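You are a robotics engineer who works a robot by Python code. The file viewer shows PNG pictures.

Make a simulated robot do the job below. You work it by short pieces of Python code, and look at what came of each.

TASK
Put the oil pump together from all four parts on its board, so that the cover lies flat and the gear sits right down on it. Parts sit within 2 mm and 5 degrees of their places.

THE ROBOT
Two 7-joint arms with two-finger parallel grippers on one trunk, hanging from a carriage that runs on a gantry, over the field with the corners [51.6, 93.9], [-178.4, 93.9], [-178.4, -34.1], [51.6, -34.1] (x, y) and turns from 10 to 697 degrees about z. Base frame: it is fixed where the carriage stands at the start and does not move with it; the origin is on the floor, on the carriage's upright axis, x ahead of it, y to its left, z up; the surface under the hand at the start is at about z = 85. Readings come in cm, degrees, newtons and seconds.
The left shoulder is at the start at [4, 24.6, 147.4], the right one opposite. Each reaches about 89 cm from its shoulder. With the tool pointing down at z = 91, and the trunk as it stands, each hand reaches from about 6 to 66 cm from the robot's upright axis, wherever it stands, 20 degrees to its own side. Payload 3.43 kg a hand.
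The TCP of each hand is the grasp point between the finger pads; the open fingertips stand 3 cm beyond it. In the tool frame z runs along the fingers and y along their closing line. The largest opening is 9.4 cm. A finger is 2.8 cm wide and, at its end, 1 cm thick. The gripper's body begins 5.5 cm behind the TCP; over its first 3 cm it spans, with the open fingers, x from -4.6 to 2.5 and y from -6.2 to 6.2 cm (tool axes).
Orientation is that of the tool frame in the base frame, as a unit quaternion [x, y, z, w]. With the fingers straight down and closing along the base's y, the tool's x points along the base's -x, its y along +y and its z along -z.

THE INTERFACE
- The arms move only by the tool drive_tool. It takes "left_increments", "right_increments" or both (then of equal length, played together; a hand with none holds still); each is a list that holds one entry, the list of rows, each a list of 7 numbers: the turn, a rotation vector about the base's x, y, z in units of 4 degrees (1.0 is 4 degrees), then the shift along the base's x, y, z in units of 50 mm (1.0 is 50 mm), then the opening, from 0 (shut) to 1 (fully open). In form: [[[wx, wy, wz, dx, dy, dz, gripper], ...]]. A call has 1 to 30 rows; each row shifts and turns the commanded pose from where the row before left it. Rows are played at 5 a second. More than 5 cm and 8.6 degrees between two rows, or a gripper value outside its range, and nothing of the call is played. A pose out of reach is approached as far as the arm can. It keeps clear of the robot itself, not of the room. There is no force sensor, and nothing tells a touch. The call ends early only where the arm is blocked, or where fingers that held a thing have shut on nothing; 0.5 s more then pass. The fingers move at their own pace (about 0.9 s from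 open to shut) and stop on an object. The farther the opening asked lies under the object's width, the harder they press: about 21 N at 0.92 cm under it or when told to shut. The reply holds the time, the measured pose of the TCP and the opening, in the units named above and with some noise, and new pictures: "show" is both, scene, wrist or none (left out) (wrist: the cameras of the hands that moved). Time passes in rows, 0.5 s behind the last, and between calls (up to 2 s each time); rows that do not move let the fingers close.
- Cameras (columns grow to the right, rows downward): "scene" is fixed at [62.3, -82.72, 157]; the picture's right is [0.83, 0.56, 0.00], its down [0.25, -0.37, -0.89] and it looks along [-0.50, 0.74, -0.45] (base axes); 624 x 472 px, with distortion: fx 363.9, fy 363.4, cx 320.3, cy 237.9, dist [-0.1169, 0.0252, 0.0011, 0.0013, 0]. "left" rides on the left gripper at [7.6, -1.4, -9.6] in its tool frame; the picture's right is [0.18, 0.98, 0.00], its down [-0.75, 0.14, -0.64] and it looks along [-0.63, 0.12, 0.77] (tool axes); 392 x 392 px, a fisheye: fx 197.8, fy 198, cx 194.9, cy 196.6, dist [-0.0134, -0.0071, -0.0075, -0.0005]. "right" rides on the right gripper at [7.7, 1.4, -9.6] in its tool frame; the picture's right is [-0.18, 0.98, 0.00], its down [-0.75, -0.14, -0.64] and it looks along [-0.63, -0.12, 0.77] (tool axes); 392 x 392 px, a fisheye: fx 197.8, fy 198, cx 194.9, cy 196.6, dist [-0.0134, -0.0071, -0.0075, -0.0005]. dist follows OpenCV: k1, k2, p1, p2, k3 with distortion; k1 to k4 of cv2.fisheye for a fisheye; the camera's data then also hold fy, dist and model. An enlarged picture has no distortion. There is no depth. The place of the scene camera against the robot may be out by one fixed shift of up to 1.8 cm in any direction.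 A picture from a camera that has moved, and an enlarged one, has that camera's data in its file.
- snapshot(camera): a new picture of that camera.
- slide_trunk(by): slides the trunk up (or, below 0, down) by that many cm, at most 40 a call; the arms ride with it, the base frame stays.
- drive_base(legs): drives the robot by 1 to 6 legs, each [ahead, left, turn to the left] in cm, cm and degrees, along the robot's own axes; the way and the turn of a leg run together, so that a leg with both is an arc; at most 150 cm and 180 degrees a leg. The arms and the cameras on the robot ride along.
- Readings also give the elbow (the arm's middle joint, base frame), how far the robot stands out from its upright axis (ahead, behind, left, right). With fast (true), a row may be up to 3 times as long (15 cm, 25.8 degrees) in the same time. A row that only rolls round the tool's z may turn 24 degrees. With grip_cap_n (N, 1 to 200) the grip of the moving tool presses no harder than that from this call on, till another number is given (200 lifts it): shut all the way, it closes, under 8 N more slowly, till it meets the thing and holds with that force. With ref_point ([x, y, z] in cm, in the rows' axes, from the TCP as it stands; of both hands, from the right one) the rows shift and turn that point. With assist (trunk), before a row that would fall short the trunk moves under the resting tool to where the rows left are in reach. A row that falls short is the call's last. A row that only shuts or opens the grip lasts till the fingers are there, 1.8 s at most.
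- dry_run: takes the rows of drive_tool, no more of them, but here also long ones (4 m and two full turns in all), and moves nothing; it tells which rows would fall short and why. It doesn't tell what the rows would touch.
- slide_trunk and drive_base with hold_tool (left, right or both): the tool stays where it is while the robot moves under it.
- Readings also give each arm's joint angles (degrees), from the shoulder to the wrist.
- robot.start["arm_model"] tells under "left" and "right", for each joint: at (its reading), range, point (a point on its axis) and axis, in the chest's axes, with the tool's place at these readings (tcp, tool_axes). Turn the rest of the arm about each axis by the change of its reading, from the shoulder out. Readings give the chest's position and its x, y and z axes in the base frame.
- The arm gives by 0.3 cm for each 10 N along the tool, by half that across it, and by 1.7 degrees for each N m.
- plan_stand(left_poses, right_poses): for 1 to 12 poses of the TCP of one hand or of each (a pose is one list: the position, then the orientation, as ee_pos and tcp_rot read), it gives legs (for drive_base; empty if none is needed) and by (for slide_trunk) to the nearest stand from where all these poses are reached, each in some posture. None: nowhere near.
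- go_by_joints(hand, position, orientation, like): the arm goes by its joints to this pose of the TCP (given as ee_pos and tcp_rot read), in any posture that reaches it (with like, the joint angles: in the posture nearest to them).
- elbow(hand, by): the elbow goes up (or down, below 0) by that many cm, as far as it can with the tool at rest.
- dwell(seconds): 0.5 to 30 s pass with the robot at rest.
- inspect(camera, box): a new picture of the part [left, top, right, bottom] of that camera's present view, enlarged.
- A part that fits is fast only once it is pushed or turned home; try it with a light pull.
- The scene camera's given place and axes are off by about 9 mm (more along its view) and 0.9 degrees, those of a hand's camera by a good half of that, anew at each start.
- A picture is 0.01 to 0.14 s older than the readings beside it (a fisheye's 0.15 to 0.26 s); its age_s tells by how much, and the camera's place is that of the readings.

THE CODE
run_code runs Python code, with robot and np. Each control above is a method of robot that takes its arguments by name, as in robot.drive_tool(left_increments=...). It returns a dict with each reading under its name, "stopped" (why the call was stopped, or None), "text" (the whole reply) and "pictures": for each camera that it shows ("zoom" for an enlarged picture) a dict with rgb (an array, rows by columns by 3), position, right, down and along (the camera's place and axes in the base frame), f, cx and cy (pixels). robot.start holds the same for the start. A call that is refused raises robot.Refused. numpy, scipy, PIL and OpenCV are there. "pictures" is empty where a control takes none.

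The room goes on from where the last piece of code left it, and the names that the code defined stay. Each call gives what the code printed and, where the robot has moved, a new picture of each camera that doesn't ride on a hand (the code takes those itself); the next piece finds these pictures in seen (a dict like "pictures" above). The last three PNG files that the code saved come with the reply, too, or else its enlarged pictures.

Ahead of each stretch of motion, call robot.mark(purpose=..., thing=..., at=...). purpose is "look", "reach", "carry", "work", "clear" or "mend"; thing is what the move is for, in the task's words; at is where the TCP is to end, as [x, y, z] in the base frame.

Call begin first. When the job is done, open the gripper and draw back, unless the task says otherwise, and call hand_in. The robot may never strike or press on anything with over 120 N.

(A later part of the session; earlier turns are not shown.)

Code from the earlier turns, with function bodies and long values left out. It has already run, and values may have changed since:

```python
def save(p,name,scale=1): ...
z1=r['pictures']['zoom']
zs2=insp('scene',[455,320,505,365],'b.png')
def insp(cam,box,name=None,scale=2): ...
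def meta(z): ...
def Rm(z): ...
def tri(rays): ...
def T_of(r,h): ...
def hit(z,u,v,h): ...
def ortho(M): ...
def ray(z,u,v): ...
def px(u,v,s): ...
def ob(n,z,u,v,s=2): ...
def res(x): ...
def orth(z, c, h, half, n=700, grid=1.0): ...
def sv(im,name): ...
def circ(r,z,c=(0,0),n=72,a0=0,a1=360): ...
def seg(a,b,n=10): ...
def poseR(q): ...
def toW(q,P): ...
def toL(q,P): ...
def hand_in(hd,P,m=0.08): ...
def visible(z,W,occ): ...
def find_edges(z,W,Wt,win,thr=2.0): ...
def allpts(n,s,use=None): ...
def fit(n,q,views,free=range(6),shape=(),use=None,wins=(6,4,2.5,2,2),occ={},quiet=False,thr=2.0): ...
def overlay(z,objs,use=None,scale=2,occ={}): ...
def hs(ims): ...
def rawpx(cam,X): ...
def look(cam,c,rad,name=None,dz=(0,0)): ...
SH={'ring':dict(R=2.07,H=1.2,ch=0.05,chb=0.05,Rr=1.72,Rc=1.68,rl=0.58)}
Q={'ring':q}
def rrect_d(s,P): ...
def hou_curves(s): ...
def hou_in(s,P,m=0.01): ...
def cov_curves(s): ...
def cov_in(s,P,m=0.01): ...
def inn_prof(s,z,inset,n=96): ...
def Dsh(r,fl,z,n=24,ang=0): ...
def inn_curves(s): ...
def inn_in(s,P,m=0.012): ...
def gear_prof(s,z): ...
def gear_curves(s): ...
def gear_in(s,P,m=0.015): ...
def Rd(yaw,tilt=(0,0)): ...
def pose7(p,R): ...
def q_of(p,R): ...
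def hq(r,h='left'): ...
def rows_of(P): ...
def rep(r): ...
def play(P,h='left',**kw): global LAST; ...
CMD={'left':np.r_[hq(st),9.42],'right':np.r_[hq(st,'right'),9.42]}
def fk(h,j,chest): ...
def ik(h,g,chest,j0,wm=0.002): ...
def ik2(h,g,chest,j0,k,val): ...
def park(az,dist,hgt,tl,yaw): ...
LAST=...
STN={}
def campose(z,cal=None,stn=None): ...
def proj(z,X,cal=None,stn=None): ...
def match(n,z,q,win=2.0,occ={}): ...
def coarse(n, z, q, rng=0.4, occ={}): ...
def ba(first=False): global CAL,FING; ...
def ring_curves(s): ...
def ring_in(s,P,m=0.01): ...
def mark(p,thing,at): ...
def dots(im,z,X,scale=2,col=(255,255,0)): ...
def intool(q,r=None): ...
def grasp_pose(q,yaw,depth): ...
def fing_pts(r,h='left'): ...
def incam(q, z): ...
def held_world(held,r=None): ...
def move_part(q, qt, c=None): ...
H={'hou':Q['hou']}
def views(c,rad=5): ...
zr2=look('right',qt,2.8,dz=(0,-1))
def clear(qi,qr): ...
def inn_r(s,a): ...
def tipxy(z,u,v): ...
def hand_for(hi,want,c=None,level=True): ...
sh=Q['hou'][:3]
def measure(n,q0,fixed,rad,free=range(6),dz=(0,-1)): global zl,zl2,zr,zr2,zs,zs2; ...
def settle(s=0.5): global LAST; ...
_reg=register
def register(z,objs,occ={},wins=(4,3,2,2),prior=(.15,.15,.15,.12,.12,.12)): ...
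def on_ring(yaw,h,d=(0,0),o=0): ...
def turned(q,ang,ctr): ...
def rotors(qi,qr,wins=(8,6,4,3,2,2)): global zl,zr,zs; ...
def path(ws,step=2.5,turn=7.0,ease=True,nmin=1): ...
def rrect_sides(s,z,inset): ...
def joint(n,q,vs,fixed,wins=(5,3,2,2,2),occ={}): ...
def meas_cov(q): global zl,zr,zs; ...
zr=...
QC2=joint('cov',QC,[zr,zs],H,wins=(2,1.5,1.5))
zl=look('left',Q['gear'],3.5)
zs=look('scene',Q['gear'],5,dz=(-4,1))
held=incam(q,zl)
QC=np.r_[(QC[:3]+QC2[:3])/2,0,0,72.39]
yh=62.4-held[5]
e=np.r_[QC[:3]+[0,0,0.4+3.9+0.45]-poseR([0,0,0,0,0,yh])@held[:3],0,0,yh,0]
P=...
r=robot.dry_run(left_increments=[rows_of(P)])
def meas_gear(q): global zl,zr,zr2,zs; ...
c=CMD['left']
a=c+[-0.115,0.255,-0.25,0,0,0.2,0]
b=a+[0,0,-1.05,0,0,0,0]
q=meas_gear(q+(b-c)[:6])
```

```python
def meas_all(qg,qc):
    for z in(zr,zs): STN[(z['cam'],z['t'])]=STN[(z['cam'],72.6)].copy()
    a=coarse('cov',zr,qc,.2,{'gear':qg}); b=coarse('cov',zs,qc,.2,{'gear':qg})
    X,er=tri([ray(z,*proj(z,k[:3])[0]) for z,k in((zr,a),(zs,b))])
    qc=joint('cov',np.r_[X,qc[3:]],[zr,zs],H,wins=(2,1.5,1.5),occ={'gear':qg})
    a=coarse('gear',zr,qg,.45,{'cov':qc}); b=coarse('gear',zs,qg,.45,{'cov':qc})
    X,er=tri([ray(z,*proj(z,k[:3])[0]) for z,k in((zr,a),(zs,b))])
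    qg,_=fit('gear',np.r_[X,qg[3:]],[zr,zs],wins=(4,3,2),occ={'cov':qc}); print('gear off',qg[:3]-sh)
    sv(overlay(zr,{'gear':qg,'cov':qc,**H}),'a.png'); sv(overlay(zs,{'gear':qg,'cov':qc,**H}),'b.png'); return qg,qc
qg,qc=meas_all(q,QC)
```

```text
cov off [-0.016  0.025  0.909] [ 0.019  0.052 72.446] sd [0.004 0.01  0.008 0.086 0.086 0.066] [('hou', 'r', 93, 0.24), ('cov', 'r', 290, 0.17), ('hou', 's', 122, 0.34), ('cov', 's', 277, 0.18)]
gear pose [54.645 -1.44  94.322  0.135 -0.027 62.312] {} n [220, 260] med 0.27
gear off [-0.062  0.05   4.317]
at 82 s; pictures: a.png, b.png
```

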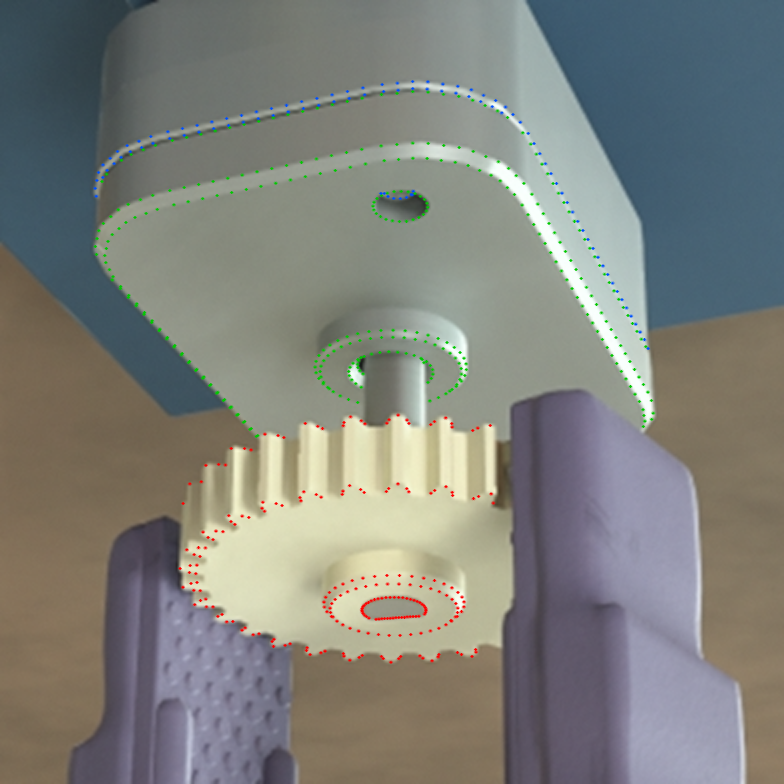

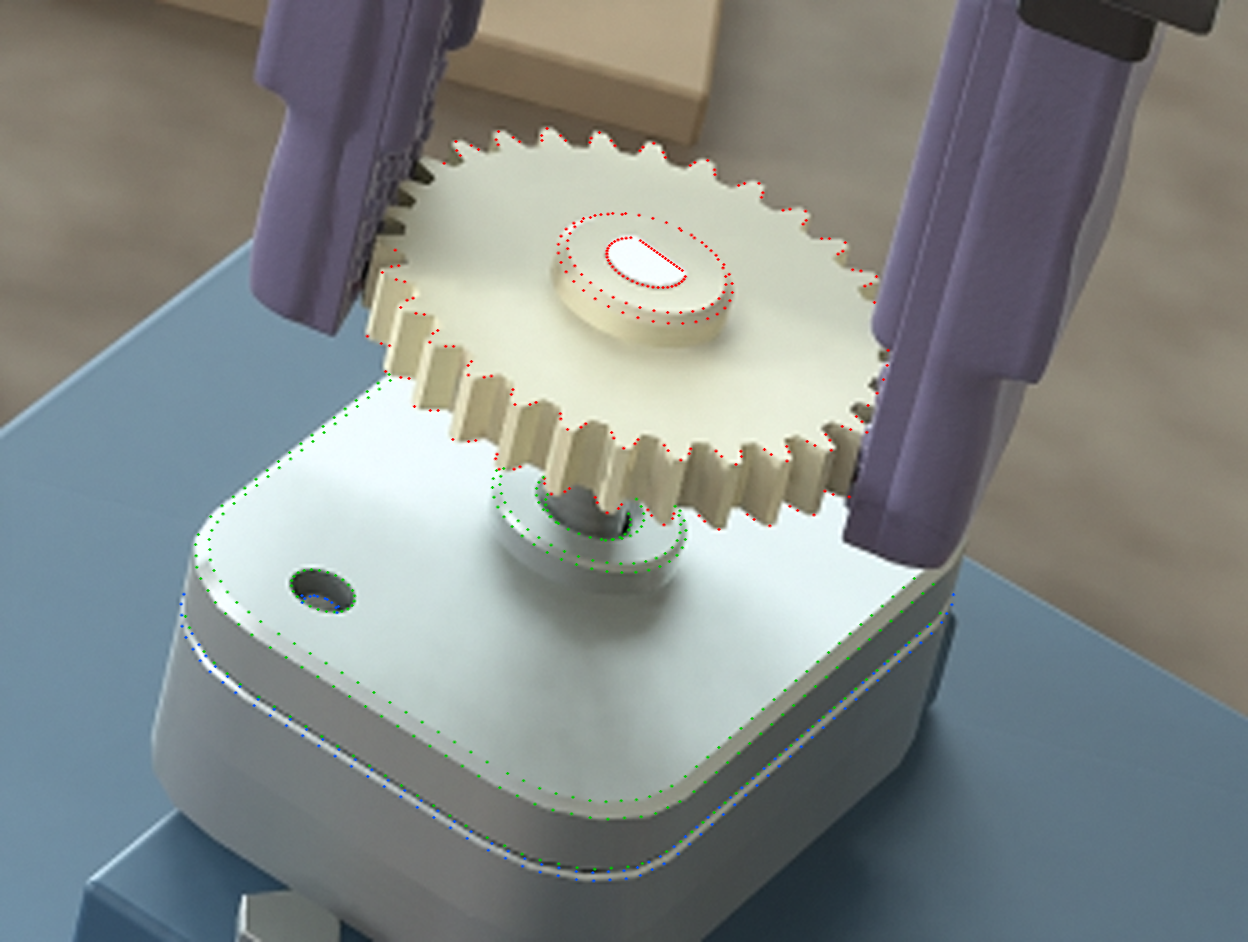

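```python
def grab(q):
    global zl,zr,zs
    h=q[2]-QC[2]; zl=look('left',QC,5,dz=(0,h*.5)); zr=look('right',QC,4.8,dz=(-1,h)); zs=look('scene',QC,4.8,dz=(-1,h))
c=CMD['left']; b=c+[0.045,-0.04,-0.9,0,0,0.15,0]
mark('work','gear',b-[0,0,1.3,0,0,0,0]); play(np.array([c+(b-c)*t for t in(0,.3,.5,.75,1)])); settle()
grab(qg); qg,qc=meas_all(qg+(b-c)[:6],qc)
```

```text
stopped None t 82.8
left [ 54.8    -1.47   95.36   -0.158   0.166 -92.755] w 5.18 [93.0, -4.8, -121.7, 61.9, -62.4, 17.3, 67.4]
right [ 44.38  -15.11  101.73   19.733 -15.38   61.907] w 9.42 [59.8, 51.3, -66.7, 120.0, -72.3, -20.6, 85.7]
chest [0.07, -0.08, 133.32]
t 83.3 [ 54.79   -1.49   95.37   -0.079   0.083 -92.755] 5.18 cmd [ 54.742  -1.341  95.532   0.      0.    -92.838   0.   ]
cov off [-0.016  0.025  0.911] [ 0.04   0.007 72.404] sd [0.005 0.011 0.009 0.124 0.1   0.096] [('hou', 'r', 94, 0.23), ('cov', 'r', 230, 0.25), ('hou', 's', 110, 0.29), ('cov', 's', 202, 0.18)]
gear pose [54.67  -1.505 93.376  0.114 -0.01  62.804] {} n [211, 257] med 0.23
gear off [-0.037 -0.015  3.371]
at 83 s; pictures: scene, a.png, b.png
```

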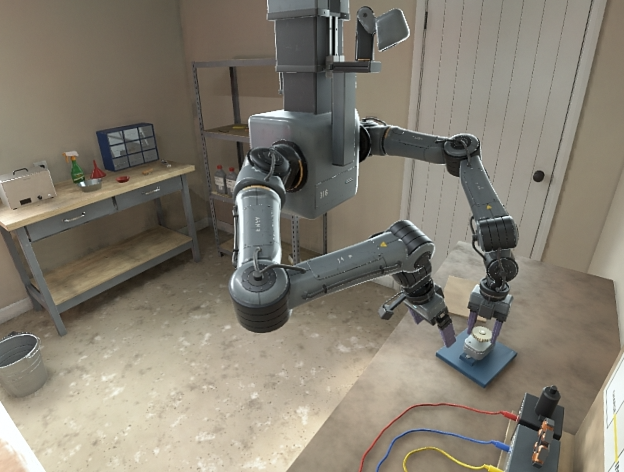

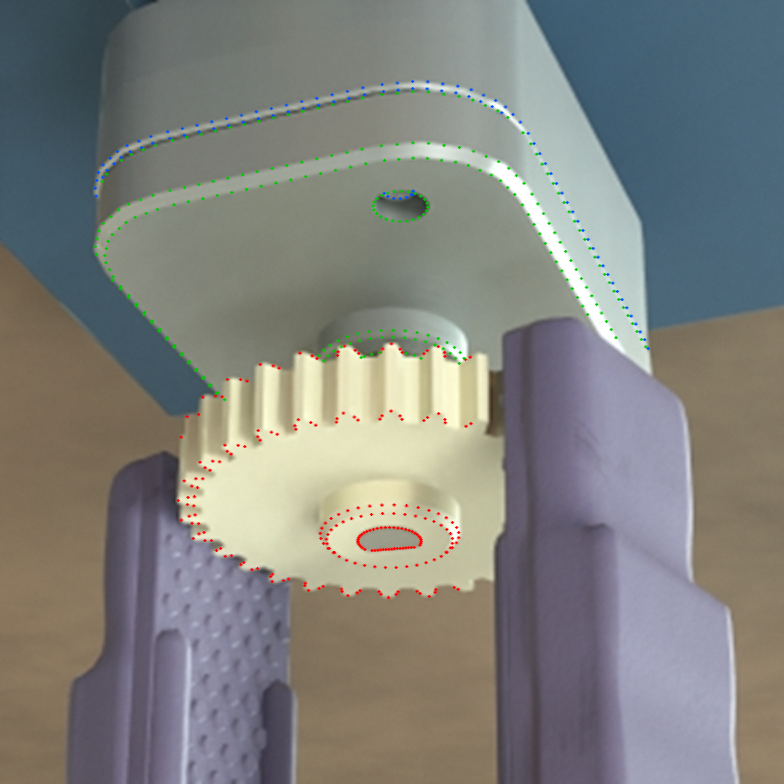

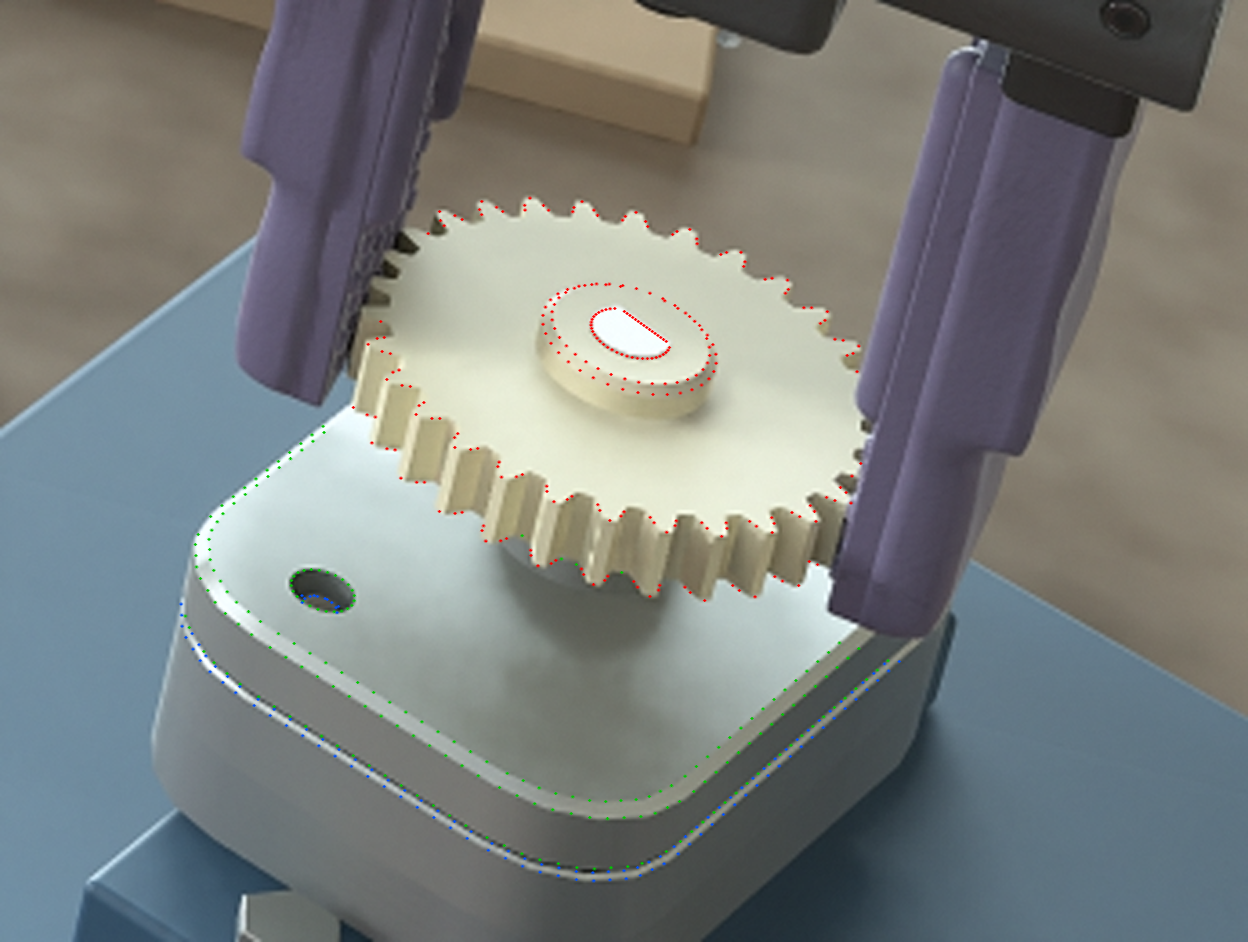

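```python
c=CMD['left']; b=c+[0.025,0.015,-1.4,0,0,0,0]
mark('work','gear',b); play(np.array([c+(b-c)*t for t in(0,.2,.38,.58,.76,.9,1)])); settle()
q0=qg.copy(); q0[2]=sh[2]+2.22
grab(qg); qg,qc=meas_all(q0,qc)
zl2=look('left',qg,3.3); qq,_=fit('gear',coarse('gear',zl2,qg),[zl2],wins=(4,3,2)); print('held',incam(qq,zl2))
```

```text
stopped None t 84.6
left [ 54.73   -1.31   94.26   -0.158   0.166 -92.755] w 5.16 [91.7, -5.4, -122.3, 60.4, -61.7, 17.0, 66.9]
right [ 44.39  -15.1   101.74   19.733 -15.38   61.907] w 9.42 [59.8, 51.3, -66.7, 120.0, -72.3, -20.6, 85.7]
chest [0.08, -0.07, 133.33]
t 85.1 [ 54.73   -1.32   94.26    0.004   0.162 -92.755] 5.18 cmd [ 54.767  -1.326  94.132   0.      0.    -92.838   0.   ]
cov off [-0.015  0.003  0.924] [ 0.126 -0.121 72.275] sd [0.006 0.012 0.01  0.066 0.103 0.129] [('hou', 'r', 82, 0.3), ('cov', 'r', 153, 0.22), ('hou', 's', 97, 0.42), ('cov', 's', 189, 0.3)]
gear pose [54.673 -1.524 92.223  0.098 -0.026 62.791] {} n [218, 255] med 0.26
gear off [-0.034 -0.034  2.217]
gear pose [54.716 -1.404 92.221  0.035 -0.046 62.725] {} n [262] med 0.12
held [ -0.037  -0.067  -2.085   0.193   0.259 155.527]
at 85 s; pictures: scene, a.png, b.png
```

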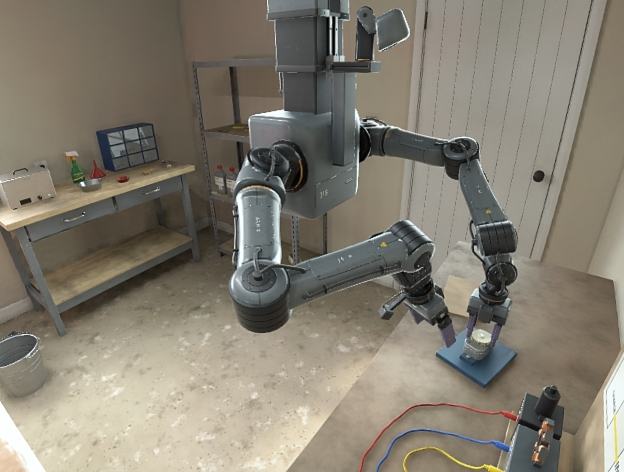

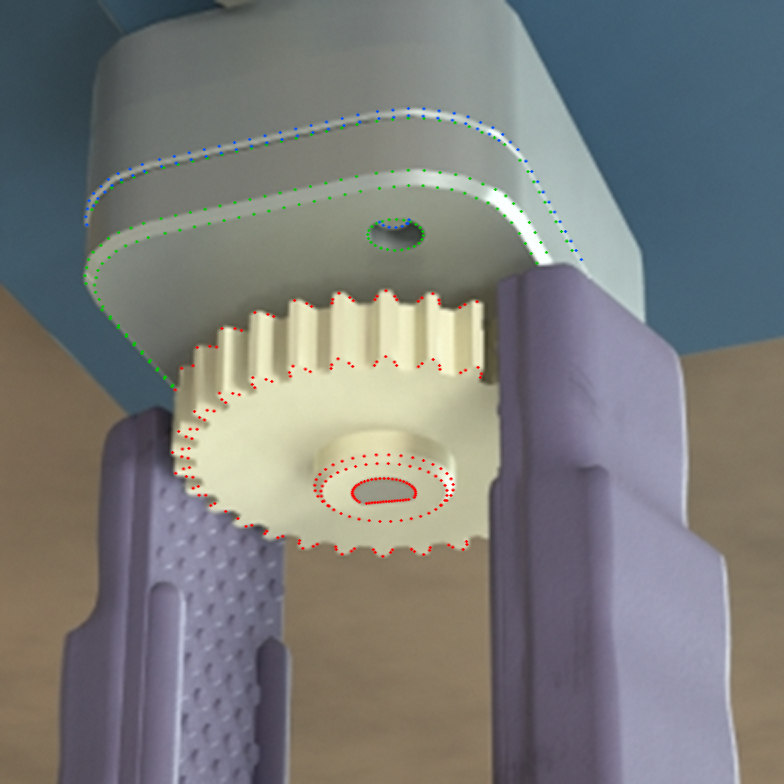

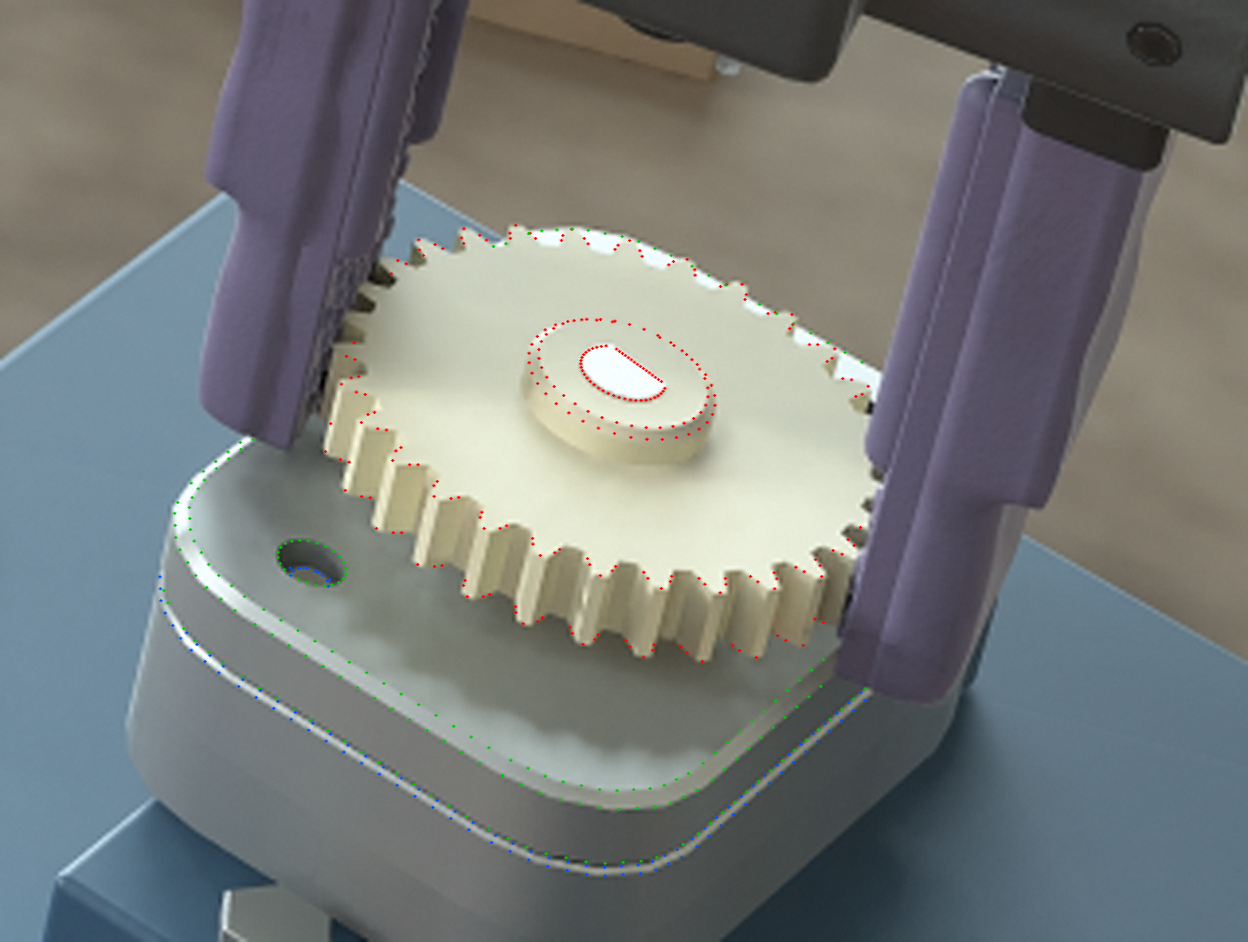

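```python
c=CMD['left'].copy(); c1=c+[0,0,.15,0,0,0,7.4]
top=c1+[-2,6,11,0,0,0,2.02]
mark('clear','gear',top); play(np.array([c,np.r_[c[:6],7.4]]))
play(path([CMD['left'],c1+[0,0,3,0,0,0,0.6],top],step=2.5)); settle(1.0)
zl=look('left',QC,5.5); zr=look('right',QC,4.8,dz=(-1,1.5)); zs=look('scene',QC,4.8,dz=(-1,1.5))
qg,qc=meas_all(qg,qc)
zz=insp('scene',[425,255,535,395]); sv(hs([z1['rgb'],zz['rgb']]),'c.png')
```

```text
stopped None t 85.9
left [ 54.77   -1.46   94.09    0.004   0.162 -92.838] w 7.37 [91.4, -5.5, -122.4, 60.2, -61.6, 17.0, 66.8]
right [ 44.38  -15.12  101.74   19.733 -15.38   61.907] w 9.42 [59.8, 51.3, -66.7, 120.0, -72.4, -20.6, 85.7]
chest [0.08, -0.08, 133.31]
stopped None t 87.8
left [ 52.76    4.58  105.38   -0.253  -0.399 -92.755] w 9.28 [104.8, 9.8, -115.8, 83.4, -68.1, 16.9, 70.9]
right [ 44.37  -15.13  101.73   19.733 -15.38   61.907] w 9.42 [59.7, 51.3, -66.8, 119.9, -72.2, -20.7, 85.6]
chest [0.01, 0.03, 133.43]
t 88.8 [ 52.58    4.62  105.28   -0.249  -0.237 -92.838] 9.28 cmd [ 52.767   4.674 105.282   0.      0.    -92.838   9.42 ]
cov off [-0.017  0.013  0.91 ] [ 0.084 -0.021 72.422] sd [0.004 0.01  0.008 0.053 0.078 0.057] [('hou', 'r', 94, 0.22), ('cov', 'r', 200, 0.27), ('hou', 's', 122, 0.39), ('cov', 's', 248, 0.2)]
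gear pose [54.679 -1.528 92.216  0.094  0.003 62.754] {} n [272, 287] med 0.21
gear off [-0.028 -0.038  2.211]
at 89 s; pictures: scene, a.png, b.png, c.png
```

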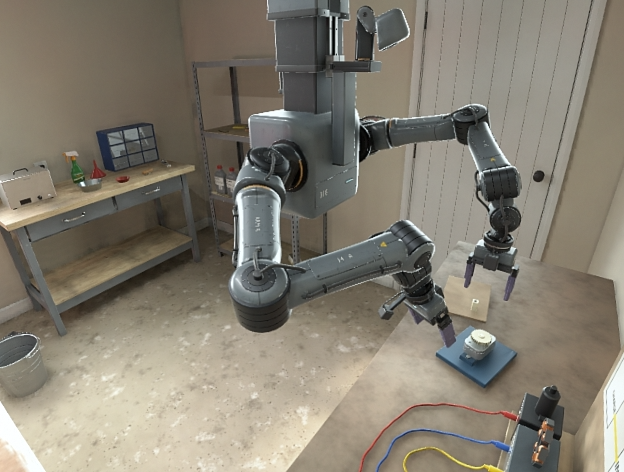

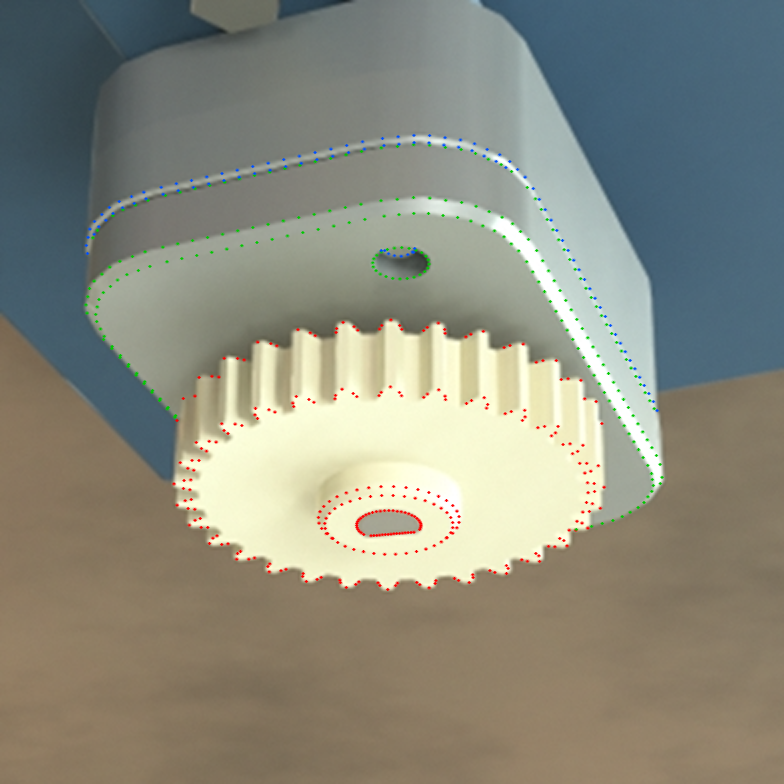

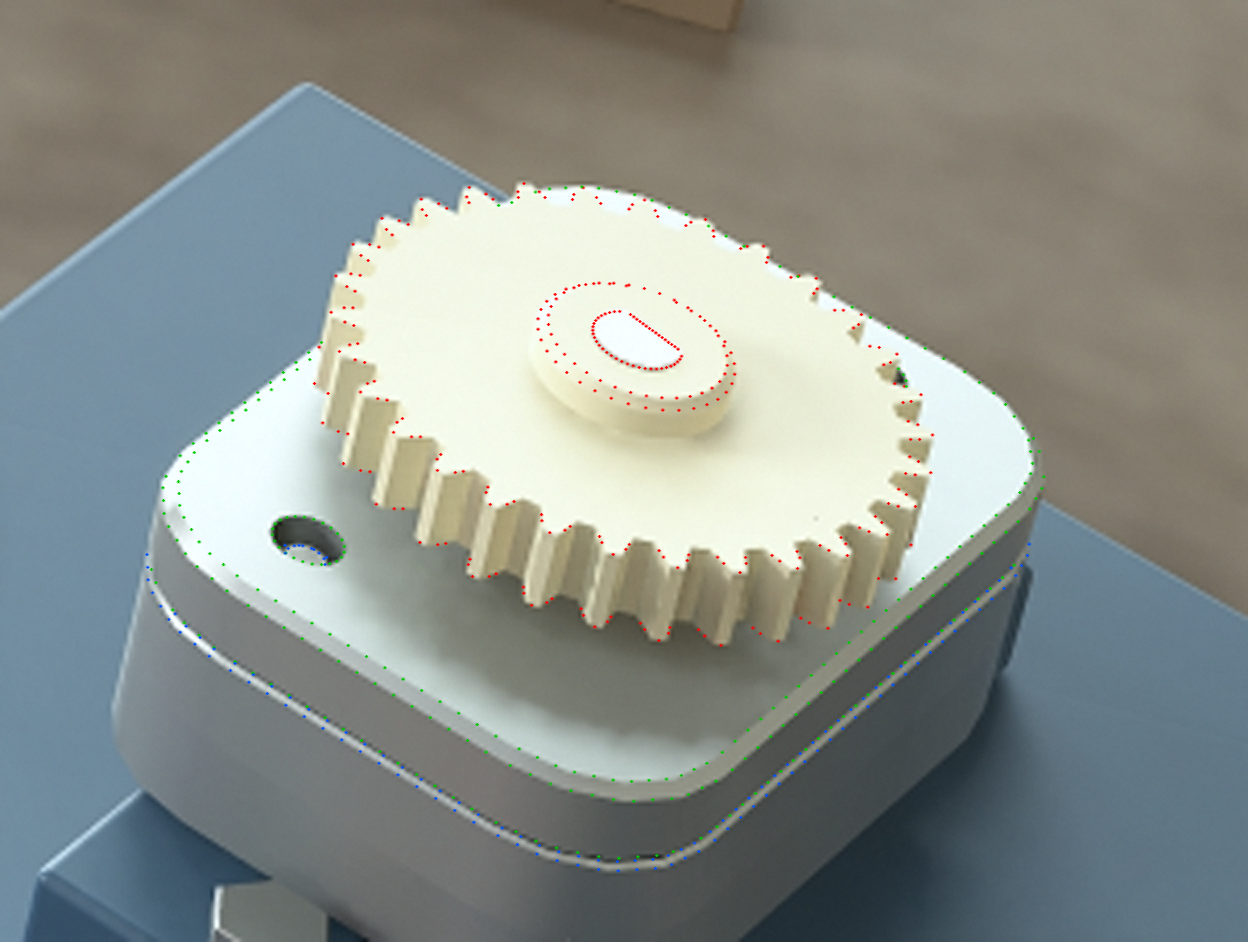

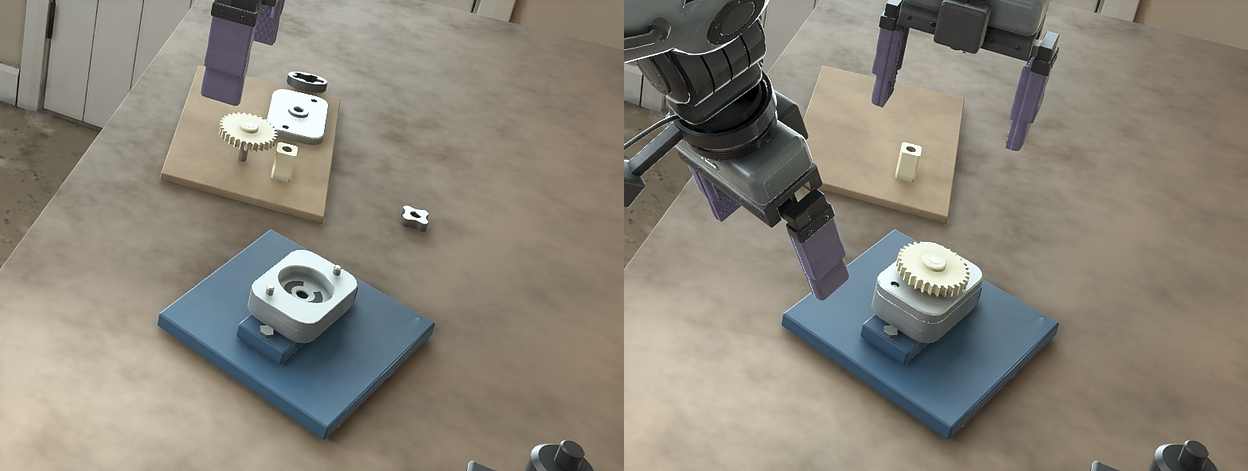

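Request:
hand_in()

```text
Handed in.
```

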